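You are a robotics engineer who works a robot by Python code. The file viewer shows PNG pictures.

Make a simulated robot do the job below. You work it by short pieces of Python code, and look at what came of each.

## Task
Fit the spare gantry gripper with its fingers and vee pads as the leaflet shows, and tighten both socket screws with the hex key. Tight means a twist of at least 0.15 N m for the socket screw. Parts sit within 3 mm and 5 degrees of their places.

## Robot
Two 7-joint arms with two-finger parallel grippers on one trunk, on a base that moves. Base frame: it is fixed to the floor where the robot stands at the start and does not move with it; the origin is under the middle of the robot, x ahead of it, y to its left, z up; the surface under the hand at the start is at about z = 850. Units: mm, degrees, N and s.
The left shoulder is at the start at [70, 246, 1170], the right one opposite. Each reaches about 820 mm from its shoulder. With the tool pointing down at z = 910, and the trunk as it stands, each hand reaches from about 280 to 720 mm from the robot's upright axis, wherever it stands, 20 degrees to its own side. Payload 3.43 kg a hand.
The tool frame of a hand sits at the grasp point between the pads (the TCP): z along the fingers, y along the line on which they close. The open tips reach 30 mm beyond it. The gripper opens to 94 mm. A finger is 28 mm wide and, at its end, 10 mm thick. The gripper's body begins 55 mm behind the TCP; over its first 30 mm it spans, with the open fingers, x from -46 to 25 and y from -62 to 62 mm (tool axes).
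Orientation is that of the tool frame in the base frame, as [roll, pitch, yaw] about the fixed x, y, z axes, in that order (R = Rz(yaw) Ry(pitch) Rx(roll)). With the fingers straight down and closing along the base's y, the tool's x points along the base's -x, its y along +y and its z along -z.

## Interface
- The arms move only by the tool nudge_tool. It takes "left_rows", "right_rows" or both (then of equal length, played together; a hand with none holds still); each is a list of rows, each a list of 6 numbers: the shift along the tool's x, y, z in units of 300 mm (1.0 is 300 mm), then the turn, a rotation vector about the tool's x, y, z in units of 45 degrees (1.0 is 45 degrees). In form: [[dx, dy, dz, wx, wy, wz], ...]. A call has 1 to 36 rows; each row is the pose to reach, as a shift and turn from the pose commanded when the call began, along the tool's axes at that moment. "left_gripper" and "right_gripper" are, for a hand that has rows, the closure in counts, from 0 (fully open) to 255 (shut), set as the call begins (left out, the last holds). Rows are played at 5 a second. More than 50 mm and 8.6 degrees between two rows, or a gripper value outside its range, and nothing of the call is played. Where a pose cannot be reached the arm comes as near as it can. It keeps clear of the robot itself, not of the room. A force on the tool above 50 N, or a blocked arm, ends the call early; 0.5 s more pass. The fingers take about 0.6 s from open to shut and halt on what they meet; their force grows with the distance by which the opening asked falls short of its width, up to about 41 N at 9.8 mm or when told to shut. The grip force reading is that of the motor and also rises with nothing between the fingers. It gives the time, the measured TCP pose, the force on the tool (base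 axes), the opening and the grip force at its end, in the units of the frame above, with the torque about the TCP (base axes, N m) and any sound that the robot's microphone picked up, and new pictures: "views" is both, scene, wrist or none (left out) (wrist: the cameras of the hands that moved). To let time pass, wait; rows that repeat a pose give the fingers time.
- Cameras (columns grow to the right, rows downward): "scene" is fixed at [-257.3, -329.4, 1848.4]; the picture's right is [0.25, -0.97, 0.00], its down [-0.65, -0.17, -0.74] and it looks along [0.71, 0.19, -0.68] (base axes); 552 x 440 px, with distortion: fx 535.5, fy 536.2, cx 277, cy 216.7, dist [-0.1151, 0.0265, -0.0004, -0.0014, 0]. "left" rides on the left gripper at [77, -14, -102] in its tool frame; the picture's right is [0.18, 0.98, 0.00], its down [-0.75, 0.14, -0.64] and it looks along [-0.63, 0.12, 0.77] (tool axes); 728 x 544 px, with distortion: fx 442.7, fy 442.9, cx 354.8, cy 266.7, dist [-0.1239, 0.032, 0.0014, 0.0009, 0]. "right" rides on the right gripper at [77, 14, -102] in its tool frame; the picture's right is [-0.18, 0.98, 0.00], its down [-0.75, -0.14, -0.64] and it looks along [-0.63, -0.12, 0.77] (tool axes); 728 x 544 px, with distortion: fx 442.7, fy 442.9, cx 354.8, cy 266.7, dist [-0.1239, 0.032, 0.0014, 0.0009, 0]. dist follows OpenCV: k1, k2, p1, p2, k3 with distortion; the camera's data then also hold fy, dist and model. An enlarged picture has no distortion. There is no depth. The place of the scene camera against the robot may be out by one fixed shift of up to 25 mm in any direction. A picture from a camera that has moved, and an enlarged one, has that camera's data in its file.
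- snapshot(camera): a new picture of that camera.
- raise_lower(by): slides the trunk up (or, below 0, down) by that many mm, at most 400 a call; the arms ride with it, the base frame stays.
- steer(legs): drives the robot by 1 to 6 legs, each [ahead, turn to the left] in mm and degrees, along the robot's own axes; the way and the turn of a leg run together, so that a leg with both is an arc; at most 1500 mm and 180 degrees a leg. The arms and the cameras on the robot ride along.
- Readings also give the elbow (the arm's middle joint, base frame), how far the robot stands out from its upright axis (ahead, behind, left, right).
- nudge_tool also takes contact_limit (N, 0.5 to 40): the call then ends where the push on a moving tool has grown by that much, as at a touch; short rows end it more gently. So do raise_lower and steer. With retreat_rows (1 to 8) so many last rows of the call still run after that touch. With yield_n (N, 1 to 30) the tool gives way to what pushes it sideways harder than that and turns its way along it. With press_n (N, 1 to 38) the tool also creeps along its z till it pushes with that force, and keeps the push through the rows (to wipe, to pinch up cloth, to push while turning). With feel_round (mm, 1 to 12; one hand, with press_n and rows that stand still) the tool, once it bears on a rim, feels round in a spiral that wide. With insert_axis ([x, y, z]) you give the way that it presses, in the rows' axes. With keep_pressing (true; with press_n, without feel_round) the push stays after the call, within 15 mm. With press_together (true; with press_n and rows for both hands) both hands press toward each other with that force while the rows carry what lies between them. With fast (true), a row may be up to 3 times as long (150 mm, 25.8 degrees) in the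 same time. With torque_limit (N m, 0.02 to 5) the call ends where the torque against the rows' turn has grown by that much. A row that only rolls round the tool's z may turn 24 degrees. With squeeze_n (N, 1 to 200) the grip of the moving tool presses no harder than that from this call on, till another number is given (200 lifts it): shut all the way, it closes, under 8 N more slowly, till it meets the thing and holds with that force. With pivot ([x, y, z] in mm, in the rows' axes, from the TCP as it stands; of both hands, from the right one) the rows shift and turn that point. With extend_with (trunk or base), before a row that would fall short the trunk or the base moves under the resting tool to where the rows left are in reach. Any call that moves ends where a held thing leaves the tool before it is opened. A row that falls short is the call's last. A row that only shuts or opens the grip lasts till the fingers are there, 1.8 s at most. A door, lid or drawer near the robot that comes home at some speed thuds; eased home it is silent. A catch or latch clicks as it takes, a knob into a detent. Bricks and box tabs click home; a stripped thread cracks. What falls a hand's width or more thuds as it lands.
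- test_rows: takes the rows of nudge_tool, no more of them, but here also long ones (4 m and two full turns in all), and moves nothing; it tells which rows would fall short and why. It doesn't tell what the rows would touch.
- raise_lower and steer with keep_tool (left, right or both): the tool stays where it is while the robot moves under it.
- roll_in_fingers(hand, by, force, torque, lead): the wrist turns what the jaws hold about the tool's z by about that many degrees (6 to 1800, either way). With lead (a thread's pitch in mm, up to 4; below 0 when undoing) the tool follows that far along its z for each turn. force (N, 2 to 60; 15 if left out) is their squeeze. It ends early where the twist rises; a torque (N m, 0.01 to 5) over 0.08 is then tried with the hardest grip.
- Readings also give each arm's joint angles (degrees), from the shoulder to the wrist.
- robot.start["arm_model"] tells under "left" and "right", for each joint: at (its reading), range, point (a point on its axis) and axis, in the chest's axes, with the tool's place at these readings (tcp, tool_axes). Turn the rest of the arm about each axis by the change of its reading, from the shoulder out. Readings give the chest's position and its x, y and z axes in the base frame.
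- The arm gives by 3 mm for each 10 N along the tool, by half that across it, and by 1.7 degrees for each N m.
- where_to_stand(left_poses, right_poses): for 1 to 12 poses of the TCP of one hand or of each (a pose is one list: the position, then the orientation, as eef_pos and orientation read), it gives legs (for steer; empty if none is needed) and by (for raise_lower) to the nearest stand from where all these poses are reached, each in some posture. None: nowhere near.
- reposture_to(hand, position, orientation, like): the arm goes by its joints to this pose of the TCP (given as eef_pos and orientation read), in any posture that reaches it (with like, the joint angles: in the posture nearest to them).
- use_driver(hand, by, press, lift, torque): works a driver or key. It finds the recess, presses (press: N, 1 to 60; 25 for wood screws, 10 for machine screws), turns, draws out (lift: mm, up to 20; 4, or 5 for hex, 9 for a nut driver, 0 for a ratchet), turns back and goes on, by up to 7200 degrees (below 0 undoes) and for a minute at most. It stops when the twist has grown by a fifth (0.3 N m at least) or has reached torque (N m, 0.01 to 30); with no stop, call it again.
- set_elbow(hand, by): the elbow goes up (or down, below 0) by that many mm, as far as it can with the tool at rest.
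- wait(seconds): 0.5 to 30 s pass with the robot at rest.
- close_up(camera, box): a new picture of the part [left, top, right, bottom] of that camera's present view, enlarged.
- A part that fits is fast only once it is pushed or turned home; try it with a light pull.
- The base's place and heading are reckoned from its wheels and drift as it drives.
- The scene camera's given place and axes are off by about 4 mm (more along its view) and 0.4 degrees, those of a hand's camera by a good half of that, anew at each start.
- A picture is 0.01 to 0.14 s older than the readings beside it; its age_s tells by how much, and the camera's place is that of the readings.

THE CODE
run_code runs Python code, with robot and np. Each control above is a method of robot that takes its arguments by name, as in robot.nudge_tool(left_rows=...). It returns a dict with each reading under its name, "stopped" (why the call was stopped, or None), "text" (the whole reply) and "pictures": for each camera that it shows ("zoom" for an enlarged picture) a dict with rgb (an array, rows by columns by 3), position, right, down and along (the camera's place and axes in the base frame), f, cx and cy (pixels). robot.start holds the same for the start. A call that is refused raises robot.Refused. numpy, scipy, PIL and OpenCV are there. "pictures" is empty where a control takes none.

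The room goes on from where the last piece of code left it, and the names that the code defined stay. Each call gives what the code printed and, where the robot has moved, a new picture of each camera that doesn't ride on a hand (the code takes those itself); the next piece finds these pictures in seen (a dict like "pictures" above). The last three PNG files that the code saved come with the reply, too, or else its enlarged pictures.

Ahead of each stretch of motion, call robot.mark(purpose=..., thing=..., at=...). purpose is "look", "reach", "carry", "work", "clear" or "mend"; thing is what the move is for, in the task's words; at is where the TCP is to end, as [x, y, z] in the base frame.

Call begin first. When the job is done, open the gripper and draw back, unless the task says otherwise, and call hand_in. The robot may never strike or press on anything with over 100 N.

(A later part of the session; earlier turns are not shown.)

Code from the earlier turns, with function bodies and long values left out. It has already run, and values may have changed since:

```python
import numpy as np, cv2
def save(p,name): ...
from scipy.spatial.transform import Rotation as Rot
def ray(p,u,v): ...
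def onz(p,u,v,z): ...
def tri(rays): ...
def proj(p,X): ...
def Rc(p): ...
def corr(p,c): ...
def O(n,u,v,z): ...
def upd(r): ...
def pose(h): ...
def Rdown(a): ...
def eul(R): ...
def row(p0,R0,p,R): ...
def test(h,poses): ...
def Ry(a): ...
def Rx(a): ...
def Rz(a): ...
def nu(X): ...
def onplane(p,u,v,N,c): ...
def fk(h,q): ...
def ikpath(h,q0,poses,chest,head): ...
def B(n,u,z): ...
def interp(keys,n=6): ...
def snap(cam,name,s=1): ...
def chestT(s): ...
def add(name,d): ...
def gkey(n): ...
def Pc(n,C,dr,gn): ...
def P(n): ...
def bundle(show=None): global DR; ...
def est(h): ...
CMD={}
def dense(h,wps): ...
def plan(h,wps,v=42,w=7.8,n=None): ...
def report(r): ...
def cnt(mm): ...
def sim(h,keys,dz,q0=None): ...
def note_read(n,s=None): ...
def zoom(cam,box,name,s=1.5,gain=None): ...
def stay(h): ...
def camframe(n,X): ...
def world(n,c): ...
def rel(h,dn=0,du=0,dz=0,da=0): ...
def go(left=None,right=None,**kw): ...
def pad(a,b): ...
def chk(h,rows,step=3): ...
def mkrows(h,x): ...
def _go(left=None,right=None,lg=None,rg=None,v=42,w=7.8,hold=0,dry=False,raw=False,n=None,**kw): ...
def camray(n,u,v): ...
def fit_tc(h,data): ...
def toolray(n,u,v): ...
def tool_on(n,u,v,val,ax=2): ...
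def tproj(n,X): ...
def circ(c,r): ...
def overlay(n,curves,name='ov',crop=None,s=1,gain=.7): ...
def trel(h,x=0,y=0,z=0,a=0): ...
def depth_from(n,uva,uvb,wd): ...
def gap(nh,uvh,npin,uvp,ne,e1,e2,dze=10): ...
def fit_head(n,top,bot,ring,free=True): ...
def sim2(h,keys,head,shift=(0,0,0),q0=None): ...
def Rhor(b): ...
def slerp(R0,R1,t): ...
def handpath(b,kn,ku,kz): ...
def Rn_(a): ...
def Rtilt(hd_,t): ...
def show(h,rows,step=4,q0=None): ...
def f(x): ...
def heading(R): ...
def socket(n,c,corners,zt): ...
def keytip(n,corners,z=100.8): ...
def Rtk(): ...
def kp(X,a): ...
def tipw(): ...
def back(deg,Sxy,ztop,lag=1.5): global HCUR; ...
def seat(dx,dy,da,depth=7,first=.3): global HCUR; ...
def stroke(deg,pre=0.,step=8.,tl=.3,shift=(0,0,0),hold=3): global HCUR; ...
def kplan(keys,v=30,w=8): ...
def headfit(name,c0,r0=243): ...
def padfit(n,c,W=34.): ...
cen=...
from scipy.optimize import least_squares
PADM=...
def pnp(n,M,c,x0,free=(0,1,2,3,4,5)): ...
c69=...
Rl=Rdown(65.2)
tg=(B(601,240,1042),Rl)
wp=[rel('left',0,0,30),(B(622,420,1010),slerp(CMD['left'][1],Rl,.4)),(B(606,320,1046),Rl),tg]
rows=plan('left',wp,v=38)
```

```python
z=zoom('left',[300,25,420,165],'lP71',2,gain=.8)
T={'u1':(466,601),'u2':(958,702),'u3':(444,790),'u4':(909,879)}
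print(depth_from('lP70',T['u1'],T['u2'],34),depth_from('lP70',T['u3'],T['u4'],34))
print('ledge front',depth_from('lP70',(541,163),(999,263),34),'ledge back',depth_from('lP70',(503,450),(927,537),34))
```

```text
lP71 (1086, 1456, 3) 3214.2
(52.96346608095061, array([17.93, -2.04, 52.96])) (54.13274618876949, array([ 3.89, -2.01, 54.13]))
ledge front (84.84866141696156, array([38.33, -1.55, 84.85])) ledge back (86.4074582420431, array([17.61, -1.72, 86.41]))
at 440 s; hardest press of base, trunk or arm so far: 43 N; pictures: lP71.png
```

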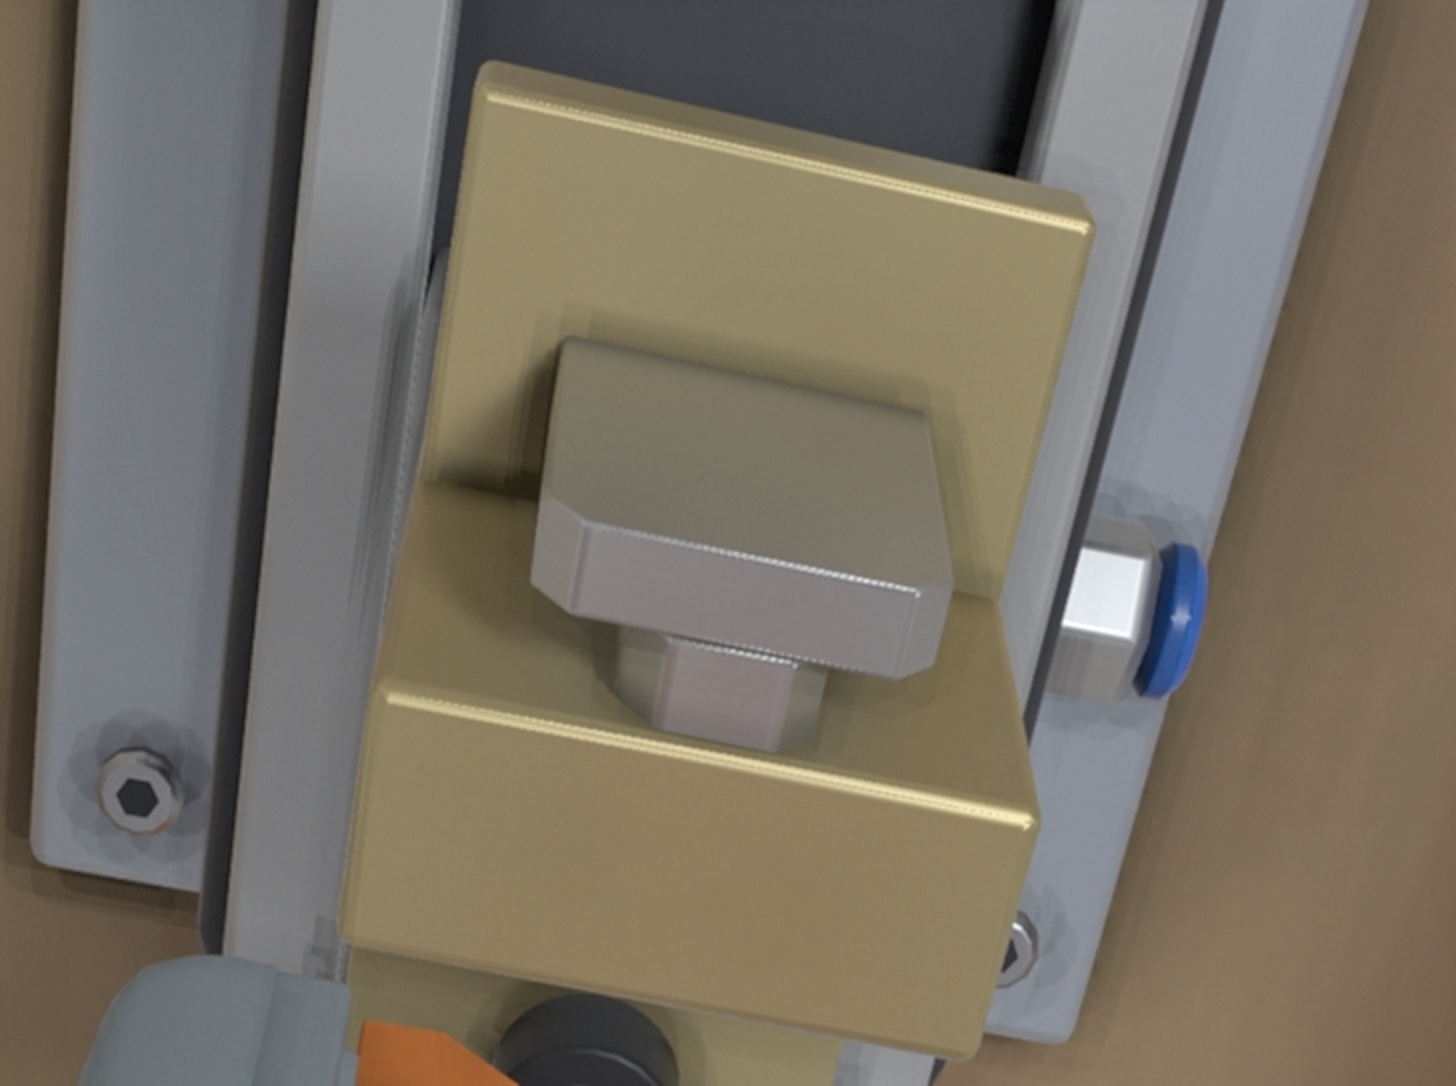

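```python
n='lP71'
c={'u1':(374,688),'u2':(1042,824),'u3':(340,939),'u4':(974,1061),'l1':(474,90),'l2':(1097,226),'l3':(422,480),'l4':(1000,597)}
def ff(p):
    H,L,D=p[6:9]; M={'u1':(0,-17,0),'u2':(0,17,0),'u3':(-D,-17,0),'u4':(-D,17,0),'l1':(L,-17,H),'l2':(L,17,H),'l3':(0,-17,H),'l4':(0,17,H)}
    Rm=Rot.from_rotvec(np.radians(p[3:6])).as_matrix()
    return np.concatenate([np.array(tproj(n,p[:3]+Rm@np.array(M[k])))[:2].ravel()-np.array(v) for k,v in c.items()]+[(p[3:5])*3])
s=least_squares(ff,[18,-2,53,0,0,0,32,20,14]); print(s.x.round(2),np.sqrt((s.fun**2).mean()))
zt,H=s.x[2],s.x[6]
print('flange foot',tool_on(n,563,335,zt+H),tool_on(n,927,412,zt+H))
for dz in (0,1,2,3,4): print(dz,[tool_on(n,*uv,zt+dz)[:2].round(2).tolist() for uv in [(583,518),(921,590),(571,612),(899,679),(552,498),(953,582),(531,581),(935,664),(666,638),(798,661)]])
```

```text
[17.72 -1.94 53.28 -0.3   0.38  0.82 32.2  20.3  13.35] 1.0833872140737033
flange foot [ 27.25  -12.02   85.484] [26.961  8.716 85.484]
0 [[27.97, -10.11], [27.61, 6.47], [23.49, -9.97], [23.21, 6.38], [28.61, -11.7], [28.26, 7.9], [24.6, -12.1], [24.25, 7.95], [23.1, -5.22], [23.17, 1.33]]
1 [[27.65, -10.09], [27.29, 6.6], [23.15, -9.95], [22.86, 6.51], [28.3, -11.69], [27.94, 8.04], [24.26, -12.09], [23.91, 8.09], [22.75, -5.17], [22.83, 1.42]]
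2 [[27.33, -10.06], [26.97, 6.73], [22.8, -9.92], [22.52, 6.64], [27.98, -11.67], [27.62, 8.17], [23.92, -12.08], [23.57, 8.23], [22.4, -5.11], [22.48, 1.52]]
3 [[27.01, -10.04], [26.65, 6.85], [22.46, -9.9], [22.17, 6.77], [27.67, -11.66], [27.31, 8.31], [23.58, -12.07], [23.23, 8.36], [22.05, -5.06], [22.13, 1.61]]
4 [[26.7, -10.02], [26.33, 6.98], [22.11, -9.87], [21.82, 6.89], [27.36, -11.65], [26.99, 8.45], [23.25, -12.06], [22.89, 8.5], [21.7, -5.01], [21.78, 1.71]]
at 440 s; hardest press of base, trunk or arm so far: 43 N; pictures: none, as the robot has not moved
```

```python
print(pnp('lP70',PADM,{'ab':(460,849),'bb':(966,934),'vb':(697,983)},[-4.6,0,9.6,0,0,0],(0,1,5)))
FM={'u1':(0,-17,0),'u2':(0,17,0),'u3':(-13.35,-17,0),'u4':(-13.35,17,0),'l1':(20.3,-17,32.2),'l2':(20.3,17,32.2),'l3':(0,-17,32.2),'l4':(0,17,32.2),'f1':(9.4,-10.3,32.2),'f2':(9.4,10.5,32.2)}
rows=[trel('left',6,-.3,0.5,.2),trel('left',17,-.8,2,.5),trel('left',28,-1.3,4.5,.8),trel('left',33.5,-1.5,7.5,.94),trel('left',34.9,-1.5,10,.94),trel('left',34.9,-1.5,11.5,.94)]
r=go(left=rows,raw=True,hold=1)
z=zoom('left',[285,75,425,215],'lP72',2,gain=.8)
```

```text
lP70 pose [-4.52  0.01  9.6   0.    0.   -0.13] rms 0.47
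[-4.523  0.01   9.6    0.     0.    -0.127]
t=441.1 stopped=None
 left: pos [633.9, -67.3, 1029.9] cmd [ 633.   -66.5 1030.5] ori [-179.9, 0.2, -115.6] F [-1.1, 0.4, -0.4] T [0.0, -0.01, 0.03] open 33.4 grip 25.0 q [152.3, -11.6, 29.8, 114.7, 3.0, -41.8, 125.8] elbow(nu) [ 402.5  294.3 1472.1]
 right: pos [539.5, -337.3, 1074.7] cmd [ 538.3 -336.9 1075. ] ori [179.8, 0.6, -107.5] F [-0.3, -1.1, -0.8] T [-0.01, -0.02, 0.0] open 40.0 grip 0.0 q [85.0, 74.1, 100.7, 134.0, -47.7, -116.1, 13.3] elbow(nu) [ 499.7 -389.6 1232.2]
 {"left joints allow a turn about the tool's z of": [360.0, -30.0], 'chest position': [231.9, -20.0, 1237.7], 'hardest press of base, trunk or arm so far': '43 N', 'stops so far': 1}
lP72 (1086, 1456, 3) 3304.4
at 441 s; hardest press of base, trunk or arm so far: 43 N; pictures: scene, lP72.png
```

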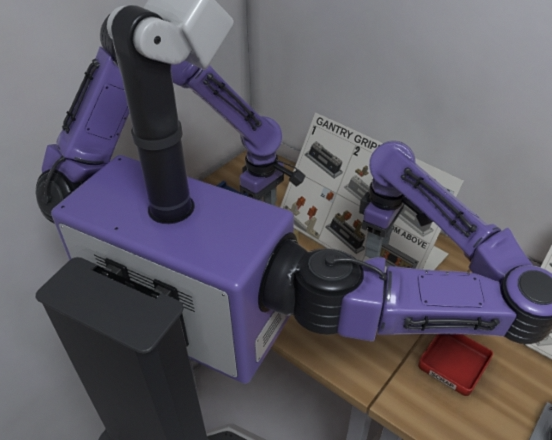

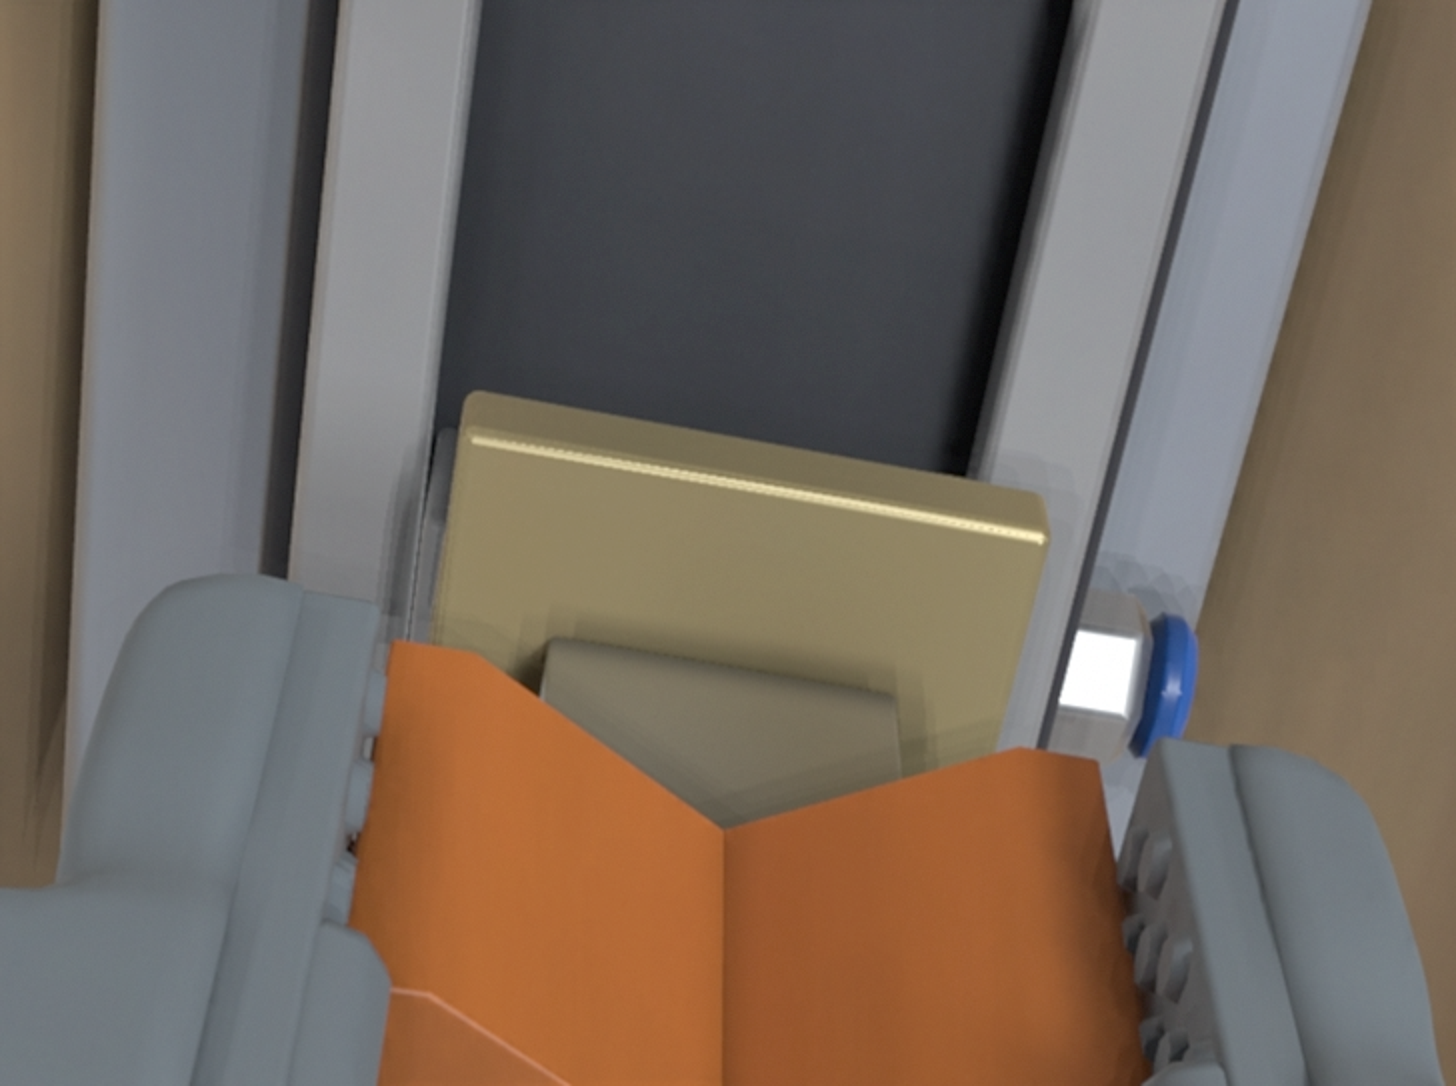

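```python
def railerr(n,c,z0,tilt=(-0.3,0.38),slot=(-10.1,0)):
    for fr in [(0,1,2,5),(0,1,5)]:
        x=pnp(n,FM,c,[-17,0,z0,tilt[0],tilt[1],0],fr); Rm=Rot.from_rotvec(np.radians(x[3:])).as_matrix(); f=x[:3]+Rm@[7.1,0.1,2.6]
        print('  flange top centre',f.round(2),'err',(f[:2]-slot).round(2),'yaw',x[5].round(2))
railerr('lP72',{'l1':(458,433),'l2':(1052,537),'f1':(549,636),'f2':(897,694)},41.8)
z=zoom('left',[300,190,410,290],'lP72b',2,gain=.8)
```

```text
lP72 pose [-17.35   1.19  42.06  -0.3    0.38  -0.28] rms 1.59
  flange top centre [-10.23   1.27  44.61] err [-0.13  1.27] yaw -0.28
lP72 pose [-17.23   1.17  41.8   -0.3    0.38  -0.27] rms 1.61
  flange top centre [-10.11   1.25  44.35] err [-0.01  1.25] yaw -0.27
lP72b (1086, 1456, 3) 4781.2
at 441 s; hardest press of base, trunk or arm so far: 43 N; pictures: lP72b.png
```

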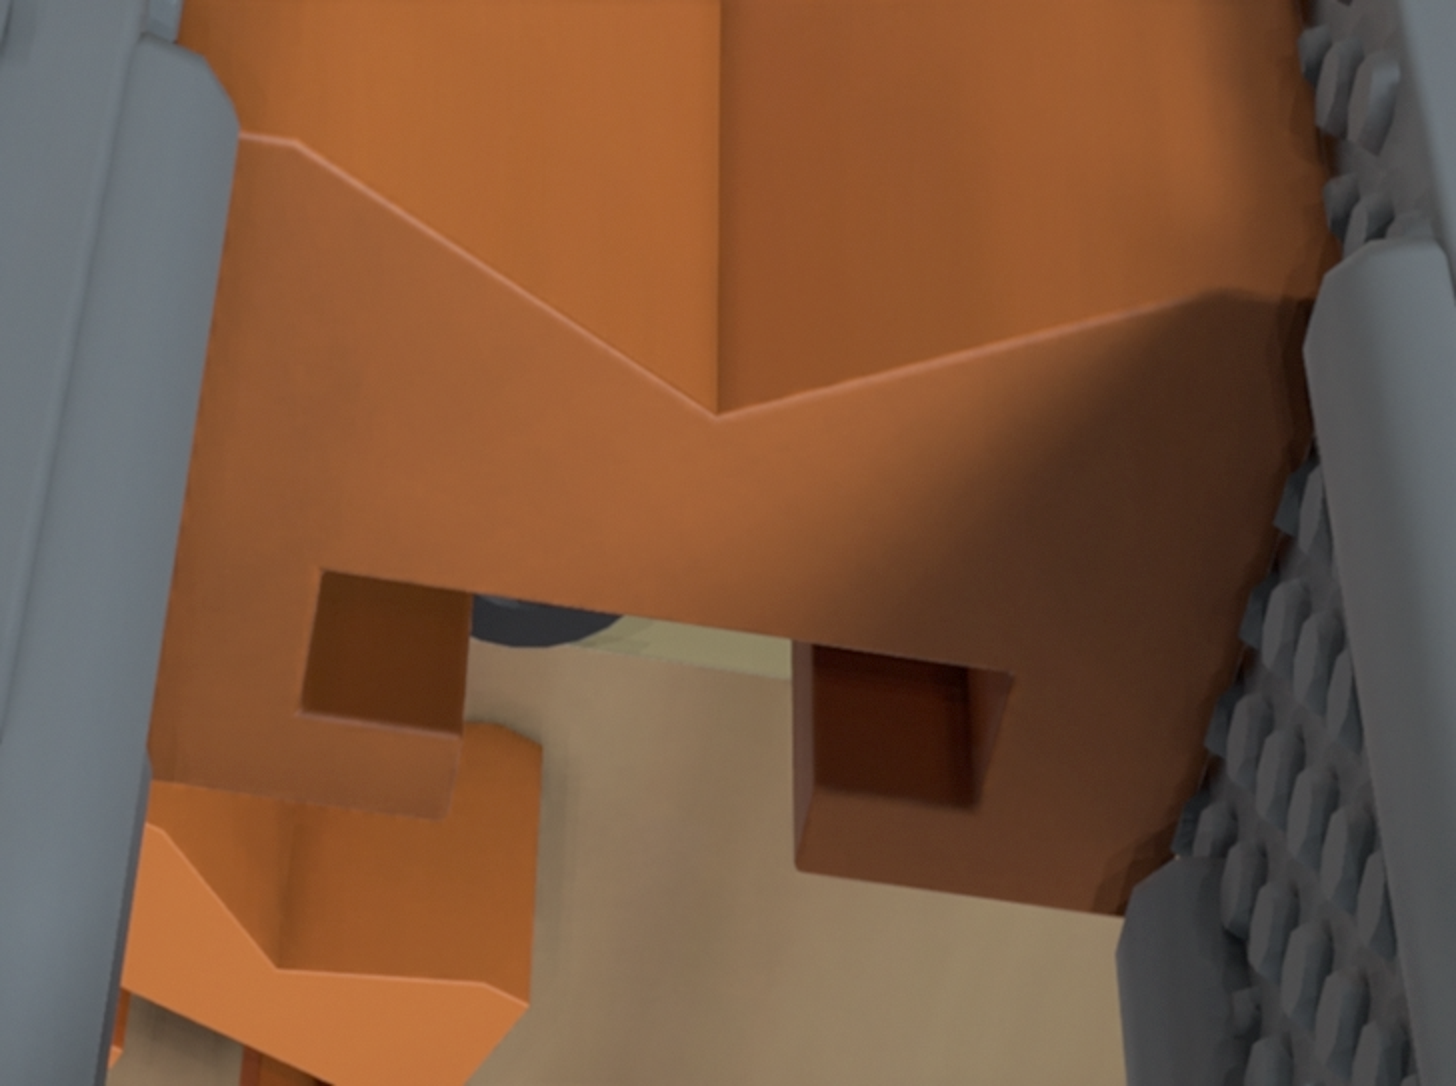

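```python
P72=CMD['left']
robot.mark(purpose='carry',thing='vee pad (slide down the left finger\'s rail)',at=trel('left',0,1.25,34.6)[0].round().tolist())
zs=[0.3,1,2,3,4,5,6,7,8.5,11,14,18,22,26,29,31.5,33,34,35,36,37]
rows=[trel('left',0,1.25*min(1,(i+1)/2),z,-0.1) for i,z in enumerate(zs)]
r=go(left=rows,raw=True,contact_limit=4)
print('down',(P72[0]-CMD['left'][0]).round(1))
z=zoom('left',[285,75,425,215],'lP73',2,gain=.8)
```

```text
t=442.5 stopped=stopped in row 5 (left hand): the force on the tool changed by as much as was asked; the commanded pose now lies on the row's line, as far along as the tool got
 left: pos [631.0, -66.7, 1030.0] cmd [ 631.   -66.7 1030. ] ori [-179.9, 0.1, -115.6] F [0.2, -0.4, 0.6] T [-0.01, 0.01, 0.03] open 33.4 grip 24.7 q [152.4, -11.6, 29.8, 115.0, 3.0, -41.6, 125.8] elbow(nu) [ 400.3  295.4 1472.2]
 right: pos [539.5, -337.3, 1074.7] cmd [ 538.3 -336.9 1075. ] ori [179.8, 0.6, -107.5] F [1.1, -0.6, -0.4] T [-0.01, -0.03, -0.02] open 40.0 grip 0.1 q [85.0, 74.2, 100.7, 134.0, -47.7, -116.1, 13.3] elbow(nu) [ 499.7 -389.6 1232.2]
 {"left joints allow a turn about the tool's z of": [360.0, -20.0], 'chest position': [231.9, -20.0, 1237.7], 'hardest press of base, trunk or arm so far': '43 N', 'stops so far': 1, 'stopped in row 5 (left hand)': "the force on the tool changed by as much as was asked; the commanded pose now lies on the row's line, as far along as the tool got"}
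down [ 1.1 -0.5  0.9]
lP73 (1086, 1456, 3) 3304.4
at 442 s; hardest press of base, trunk or arm so far: 43 N; pictures: scene, lP73.png
```

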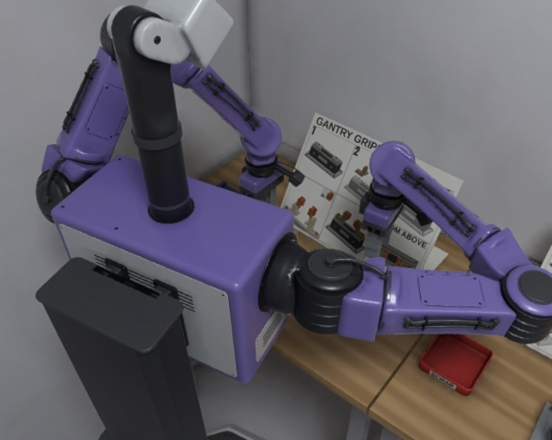

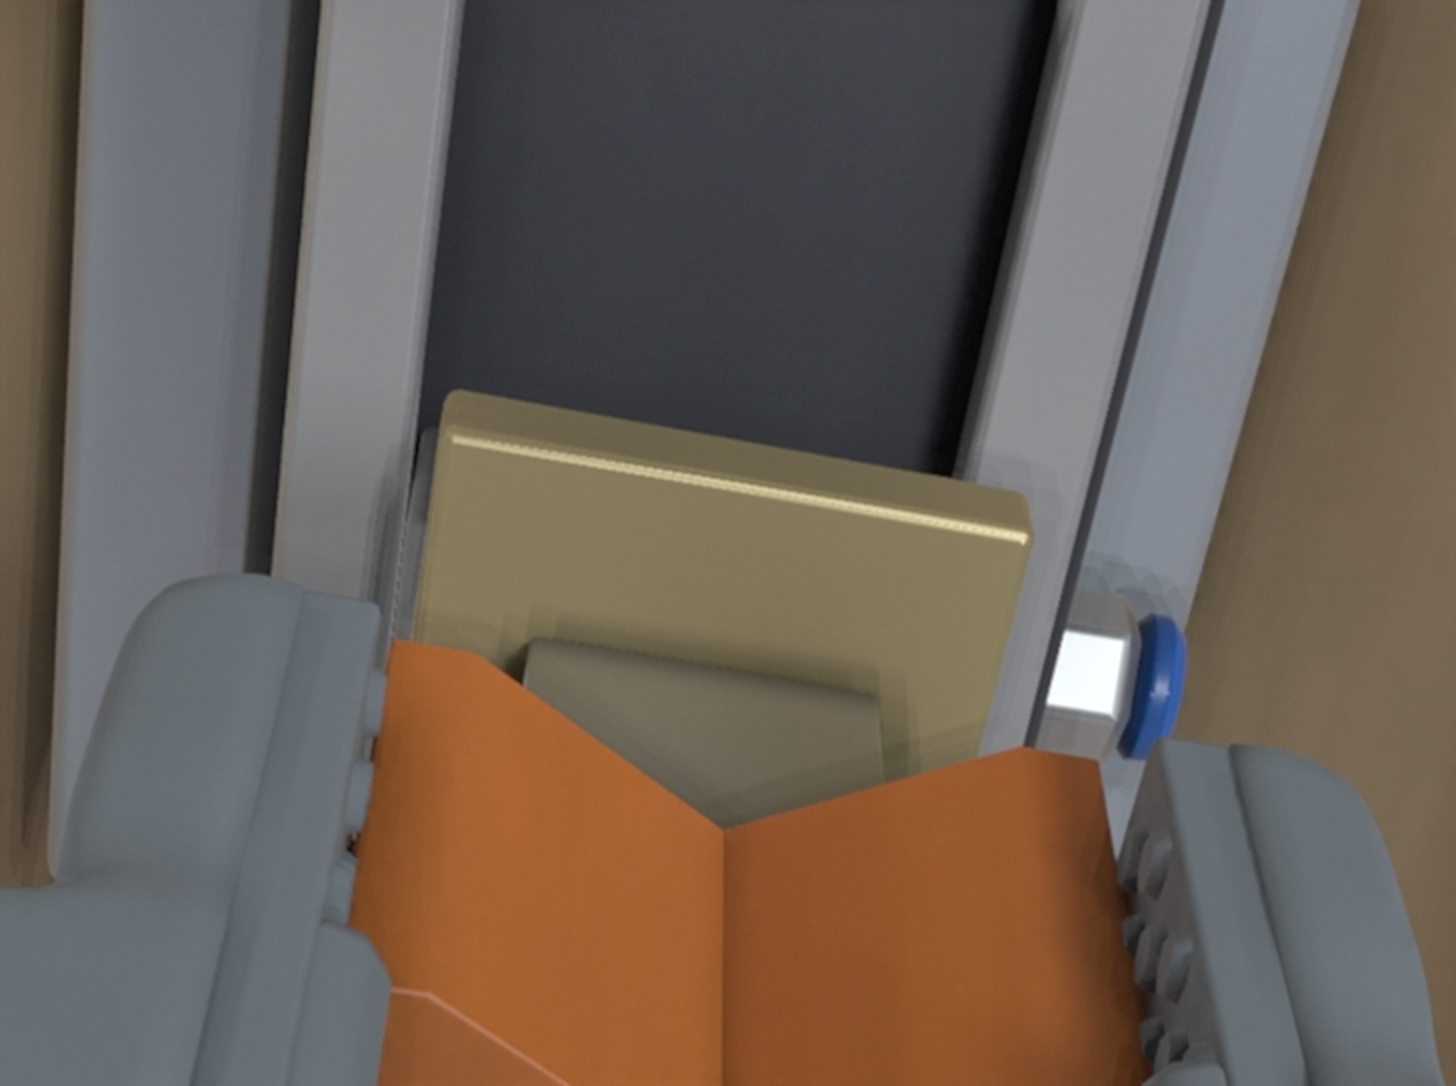

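```python
c73={'l1':(438,432),'l2':(1034,537),'f1':(530,636),'f2':(879,695)}
railerr('lP73',c73,39.8)
```

```text
lP73 pose [-17.29   0.07  41.49  -0.3    0.38  -0.2 ] rms 1.72
  flange top centre [-10.17   0.16  44.05] err [-0.07  0.16] yaw -0.2
lP73 pose [-16.54  -0.06  39.8   -0.3    0.38  -0.19] rms 2.49
  flange top centre [-9.42  0.03 42.35] err [0.68 0.03] yaw -0.19
at 442 s; hardest press of base, trunk or arm so far: 43 N; pictures: none, as the robot has not moved
```

```python
P73=CMD['left']
zs=[-0.3,0,1,2,3,4,5,6,7,8.5,11,14,18,22,26,29,31,32,33,34,35]
rows=[trel('left',1.3*min(1,(i+1)/2),0,z,0) for i,z in enumerate(zs)]
r=go(left=rows,raw=True,contact_limit=4)
print('down',(P73[0]-CMD['left'][0]).round(1))
z=zoom('left',[285,75,425,215],'lP74',2,gain=.8)
```

```text
t=446.9 stopped=stopped in row 20 (left hand): the force on the tool changed by as much as was asked; the commanded pose now lies on the row's line, as far along as the tool got
 left: pos [630.8, -68.0, 999.9] cmd [630.8 -68.  999.9] ori [-179.9, 0.2, -115.6] F [-0.3, 0.3, 0.0] T [-0.02, 0.01, -0.04] open 33.4 grip 25.1 q [147.2, -12.8, 29.3, 114.2, -2.0, -36.9, 127.7] elbow(nu) [ 423.7  294.6 1459.3]
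 right: pos [539.5, -337.3, 1074.7] cmd [ 538.3 -336.9 1075. ] ori [179.8, 0.6, -107.5] F [0.0, -0.4, 0.0] T [0.0, 0.03, -0.01] open 40.0 grip 0.0 q [84.9, 74.2, 100.6, 134.0, -47.9, -116.0, 13.3] elbow(nu) [ 502.  -388.9 1232.8]
 {"left joints allow a turn about the tool's z of": [360.0, -10.0], 'chest position': [231.4, -20.3, 1237.9], 'hardest press of base, trunk or arm so far': '43 N', 'stops so far': 1, 'stopped in row 20 (left hand)': "the force on the tool changed by as much as was asked; the commanded pose now lies on the row's line, as far along as the tool got"}
down [ 0.6  1.2 29.7]
lP74 (1086, 1456, 3) 3304.4
at 447 s; hardest press of base, trunk or arm so far: 43 N; pictures: scene, lP74.png
```

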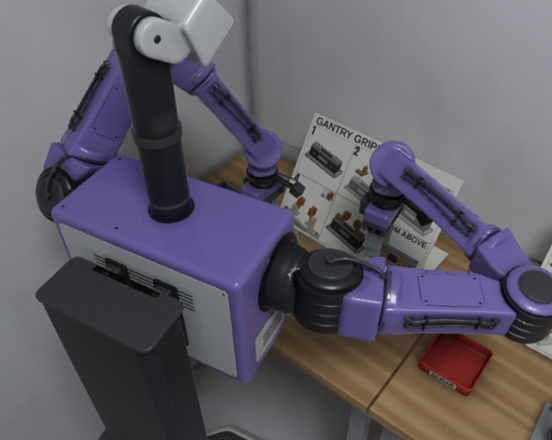

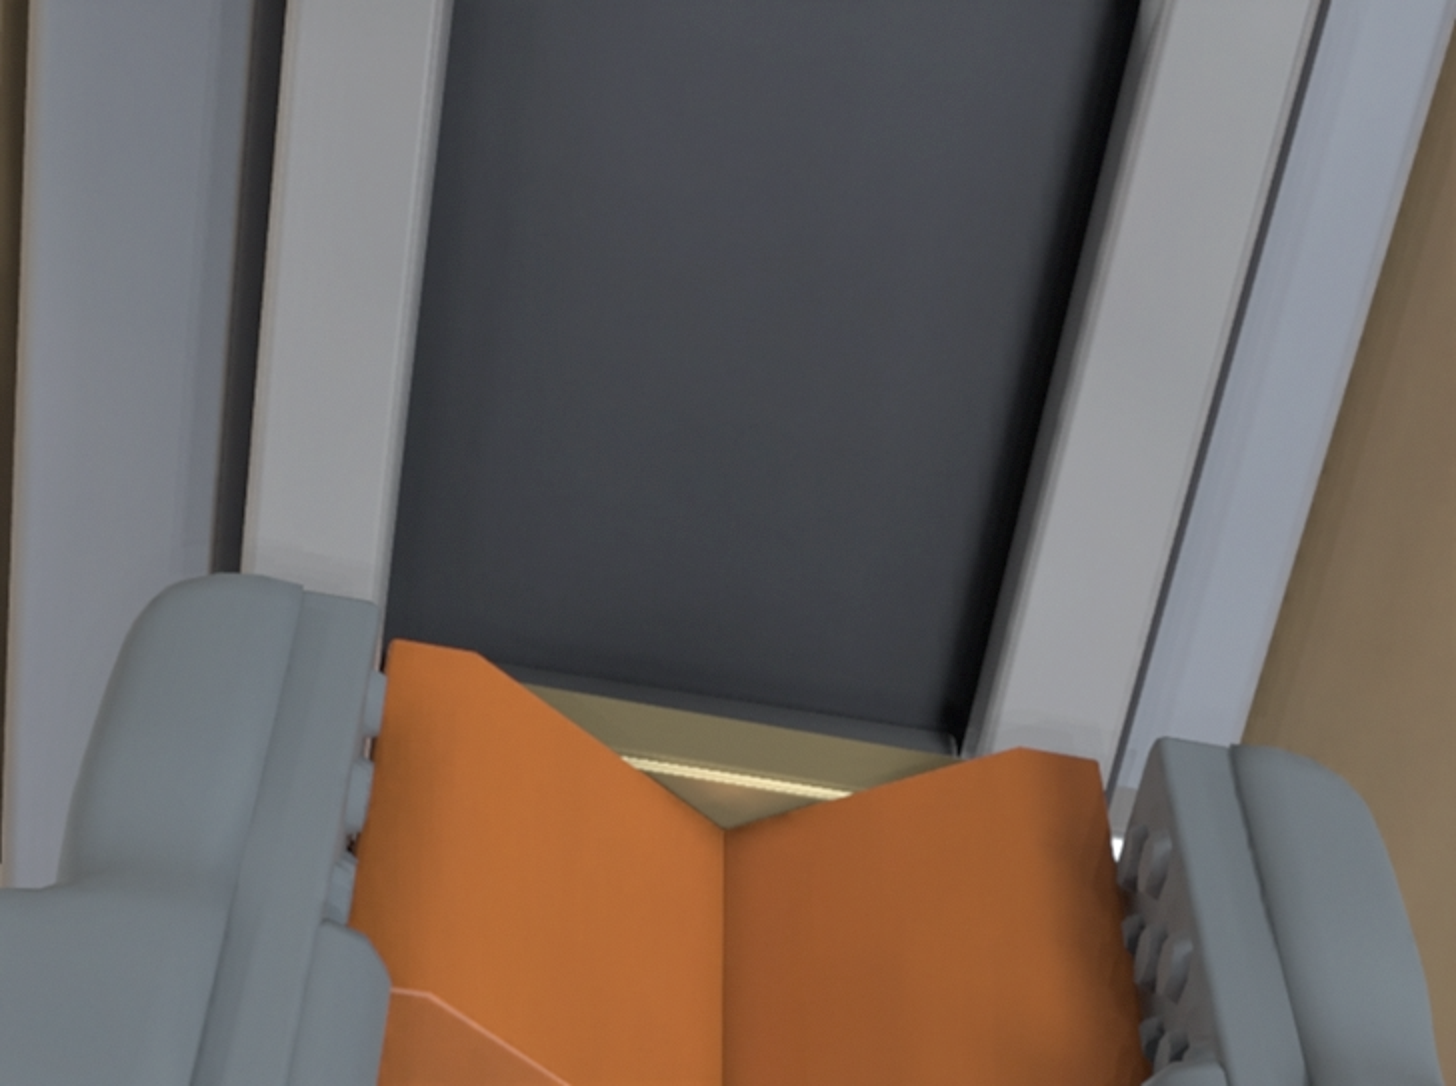

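```python
z=zoom('left',[300,190,410,290],'lP74b',2,gain=.8)
print(tool_on('lP74',735,778,39.8),tool_on('lP74',735,778,41.5))
```

```text
lP74b (1086, 1456, 3) 4781.2
[ 3.002  0.044 39.8  ] [ 2.116  0.208 41.5  ]
at 447 s; hardest press of base, trunk or arm so far: 43 N; pictures: lP74b.png
```

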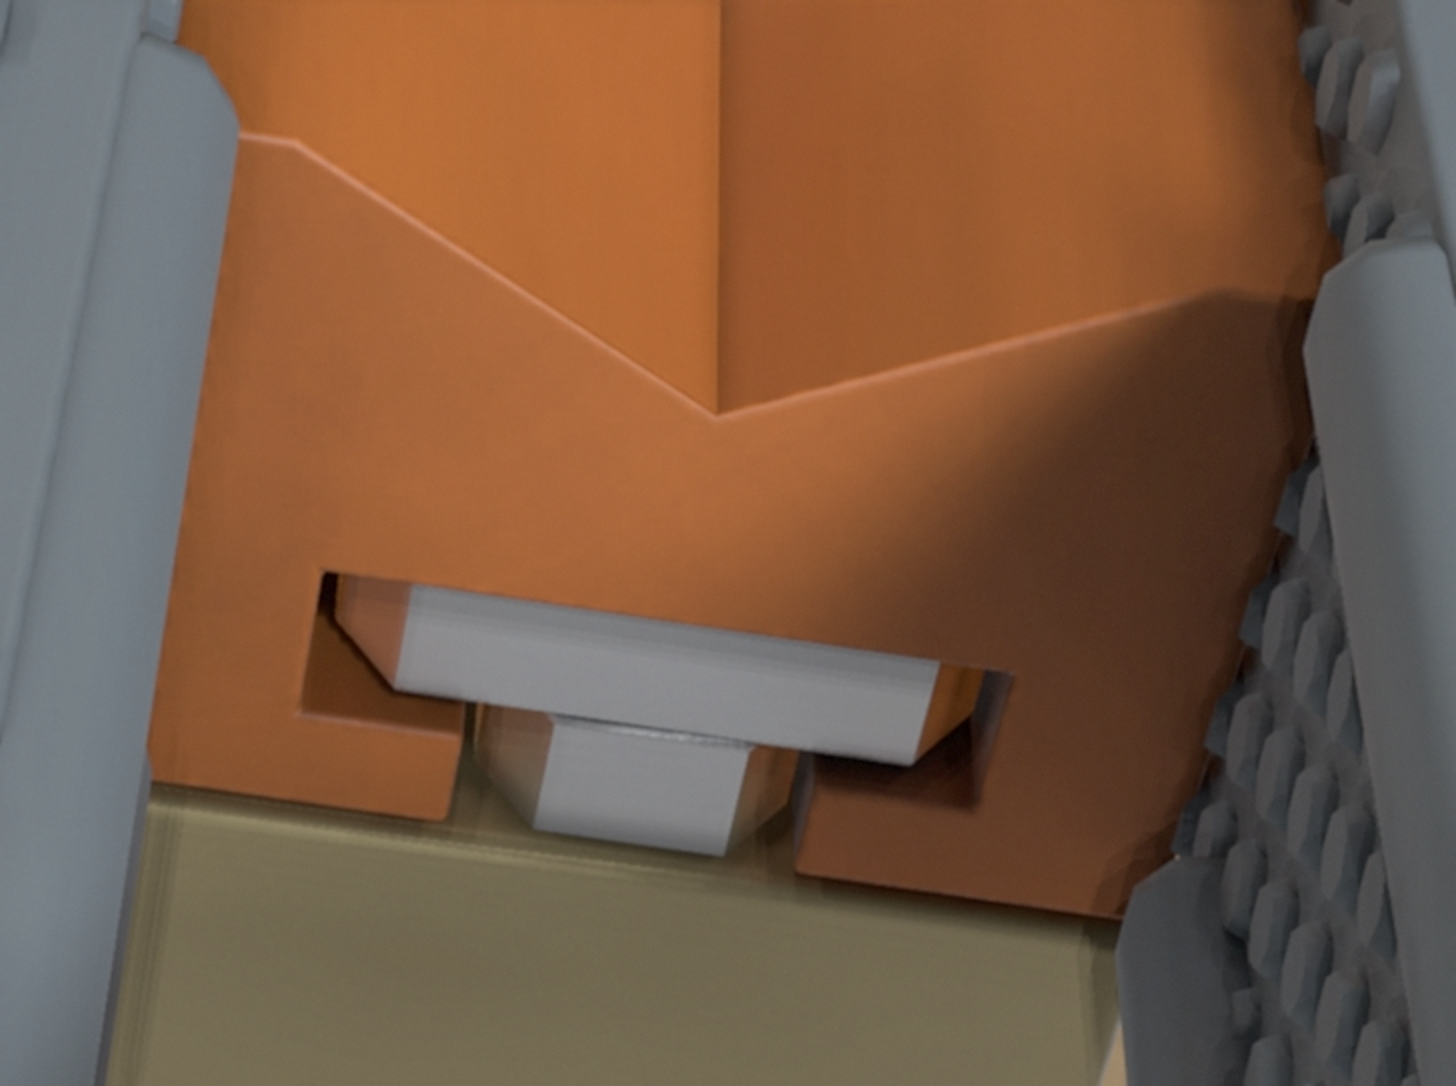

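```python
P74=CMD['left']
robot.mark(purpose='work',thing='vee pad (press home on the left finger)',at=trel('left',0,0,2)[0].round().tolist())
rows=[trel('left',0,0,z,0) for z in (1,2,3,3.8,4.5,4.5,4.5)]
r=go(left=rows,raw=True)
z=zoom('left',[300,190,410,290],'lP75b',2,gain=.8)
```

```text
t=448.4 stopped=None
 left: pos [630.8, -68.1, 999.9] cmd [631.3 -67.2 995.4] ori [-179.9, 0.3, -115.6] F [-2.1, 0.3, 10.7] T [0.11, 0.14, 0.03] open 33.4 grip 25.1 q [147.0, -12.9, 29.1, 113.8, -1.9, -37.2, 127.6] elbow(nu) [ 422.9  297.4 1458.7]
 right: pos [537.7, -337.9, 1074.5] cmd [ 538.3 -336.9 1075. ] ori [179.9, 0.6, -107.5] F [-0.6, 0.2, 1.0] T [-0.03, 0.03, 0.0] open 40.0 grip 0.0 q [84.8, 74.2, 100.6, 134.0, -48.0, -116.0, 13.2] elbow(nu) [ 502.  -388.9 1232.8]
 {'left_mean force': [-1.32, 1.32, 10.88], 'right_mean force': [-0.05, 0.02, 0.38], "left joints allow a turn about the tool's z of": [360.0, -10.0], 'chest position': [231.0, -20.3, 1238.3], 'hardest press of base, trunk or arm so far': '43 N', 'stops so far': 1}
lP75b (1086, 1456, 3) 4781.2
at 448 s; hardest press of base, trunk or arm so far: 43 N; pictures: scene, lP75b.png
```

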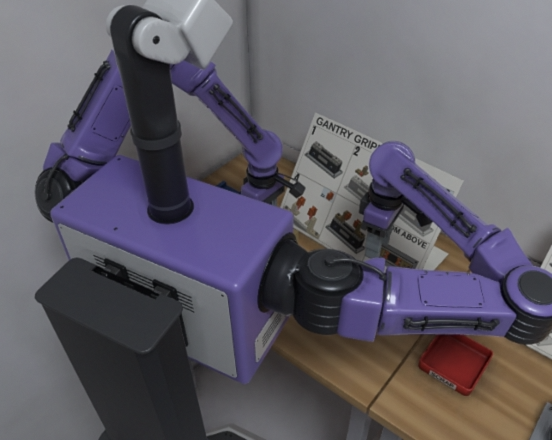

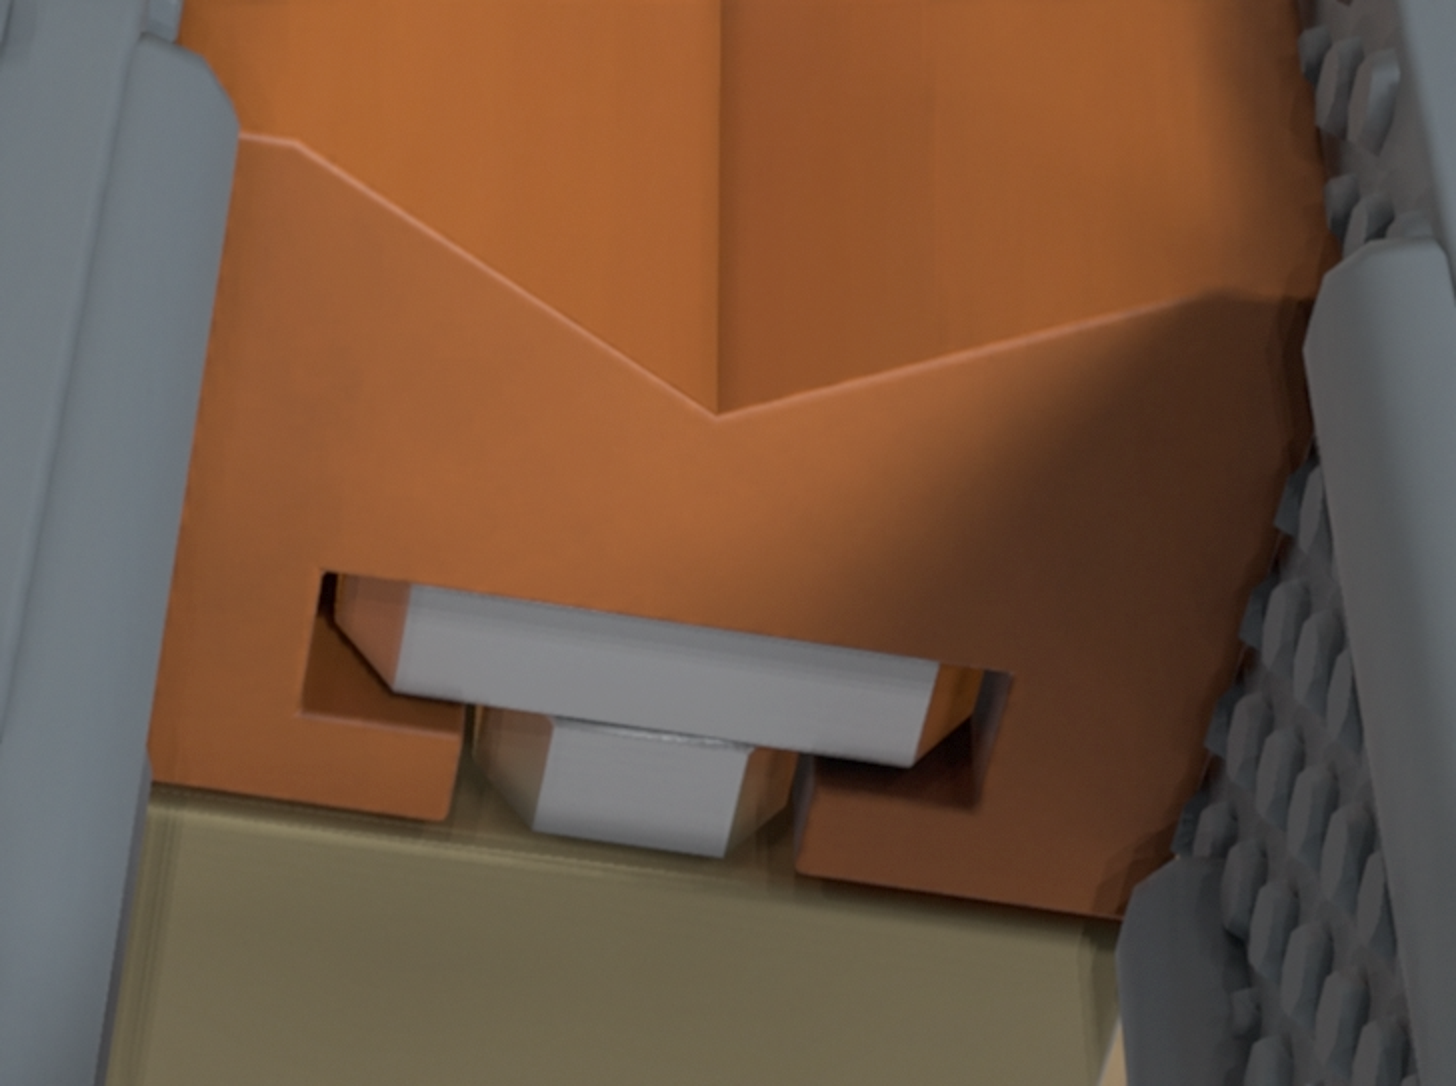

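```python
LPAD=P74
Rg=Rdown(43); pre=(B(609,358,917),Rg)
robot.mark(purpose='clear',thing='vee pad on the left finger',at=(P74[0]+[0,0,40]).round().tolist())
r=go(left=[P74,P74,(P74[0]+[0,0,8],P74[1]),(P74[0]+[0,0,24],P74[1]),(P74[0]+[0,0,36],P74[1])],raw=True,lg=cnt(50))
z=zoom('left',[270,100,450,260],'lP76',2,gain=.8)
rows=plan('left',[(B(602,255,1040),slerp(P74[1],Rg,.25)),(B(606,330,1000),slerp(P74[1],Rg,.8)),(B(609,356,945),Rg),pre],v=34)
for k in rows: print(nu(k[0]),'cam',nu(k[0]+k[1]@[95,-14,-88]))
show('left',rows,3)
```

```text
t=449.9 stopped=None
 left: pos [630.6, -66.9, 1037.5] cmd [ 631.3  -67.2 1035.9] ori [-179.9, 0.3, -115.6] F [-0.1, -0.3, -0.1] T [-0.01, -0.02, 0.01] open 50.5 grip 0.2 q [152.5, -10.1, 30.8, 114.9, 0.9, -43.0, 128.4] elbow(nu) [ 400.4  298.8 1476.4]
 right: pos [540.3, -338.0, 1073.9] cmd [ 538.3 -336.9 1075. ] ori [179.8, 0.6, -107.5] F [0.3, -0.1, 0.7] T [0.02, -0.01, 0.02] open 40.0 grip 0.0 q [84.9, 74.2, 100.6, 134.0, -47.9, -116.0, 13.3] elbow(nu) [ 502.  -388.9 1232.8]
 {"left joints allow a turn about the tool's z of": [360.0, -30.0], 'chest position': [232.0, -20.1, 1238.6], 'hardest press of base, trunk or arm so far': '43 N', 'stops so far': 1}
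lP76 (1086, 1456, 3) 2927.0
[ 601.3  216.3 1038.2] cam [ 611.8  120.9 1126.2]
[ 601.6  241.6 1039.9] cam [ 607.8  145.8 1127.9]
[ 602.7  273.  1037.1] cam [ 602.1  177.  1125.1]
[ 604.   301.6 1023.6] cam [ 596.6  205.8 1111.6]
[ 605.7  326.3 1003.9] cam [ 591.1  231.4 1091.9]
[607.7 344.7 978.3] cam [ 588.6  250.6 1066.3]
[609.  355.5 948.6] cam [ 586.5  262.1 1036.6]
[609.  357.7 927.6] cam [ 586.1  264.4 1015.6]
[609. 358. 917.] cam [ 586.1  264.8 1005. ]
   [ 602.7  273.  1037.1] [152.  -1.  24. 119.  -7. -42. 116.] 0.0 elbow [ 397.2  353.3 1480.3] wrist [ 602.7  273.  1227.1]
   [607.7 344.7 978.3] [142.   6.  14. 117. -20. -34. 100.] 0.0 elbow [ 428.6  399.5 1447.1] wrist [ 607.7  344.7 1168.3]
   [609. 358. 917.] [131.   5.  12. 113. -26. -26.  97.] 0.0 elbow [ 464.2  400.6 1407. ] wrist [ 609.  358. 1107.]
at 450 s; hardest press of base, trunk or arm so far: 43 N; pictures: scene, lP76.png
```

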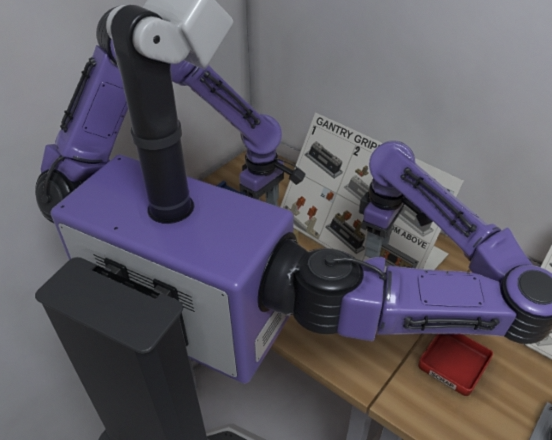

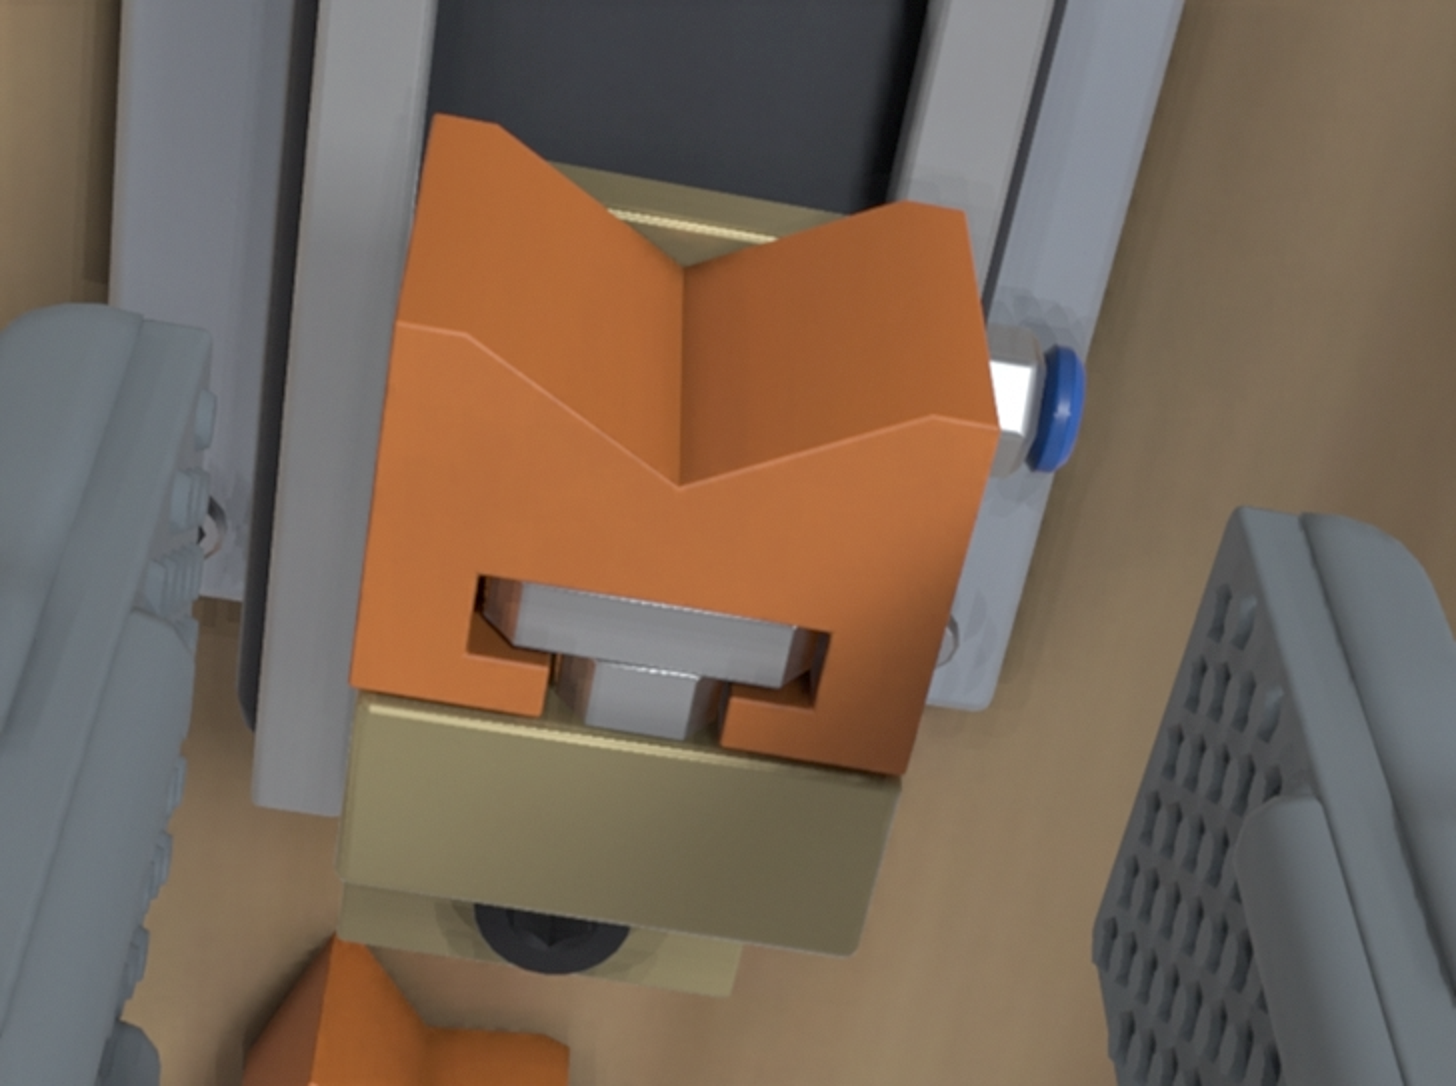

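```python
robot.mark(purpose='reach',thing='vee pad (second one)',at=pre[0].round().tolist())
r=go(left=rows,raw=True,hold=1)
snap('left','l77')
z=zoom('left',[260,90,460,260],'lP77',2,gain=.8)
```

```text
t=452.1 stopped=None
 left: pos [702.8, 68.7, 915.8] cmd [703.   69.5 917. ] ori [179.9, -0.1, -137.0] F [-0.6, 0.4, -0.4] T [0.04, 0.01, -0.02] open 50.5 grip 0.0 q [131.1, 4.4, 11.5, 112.9, -25.2, -25.7, 96.5] elbow(nu) [ 467.7  400.1 1405.1]
 right: pos [540.6, -338.0, 1073.8] cmd [ 538.3 -336.9 1075. ] ori [179.8, 0.6, -107.5] F [0.5, 0.1, 0.5] T [-0.01, 0.01, -0.02] open 40.0 grip 0.0 q [84.8, 74.2, 100.6, 134.0, -47.9, -116.0, 13.2] elbow(nu) [ 502.  -388.9 1232.8]
 {"left joints allow a turn about the tool's z of": [310.0, -120.0], 'chest position': [232.3, -20.0, 1238.7], 'hardest press of base, trunk or arm so far': '43 N', 'stops so far': 1}
lP77 (1086, 1456, 3) 2745.4
at 452 s; hardest press of base, trunk or arm so far: 43 N; pictures: scene, l77.png, lP77.png
```

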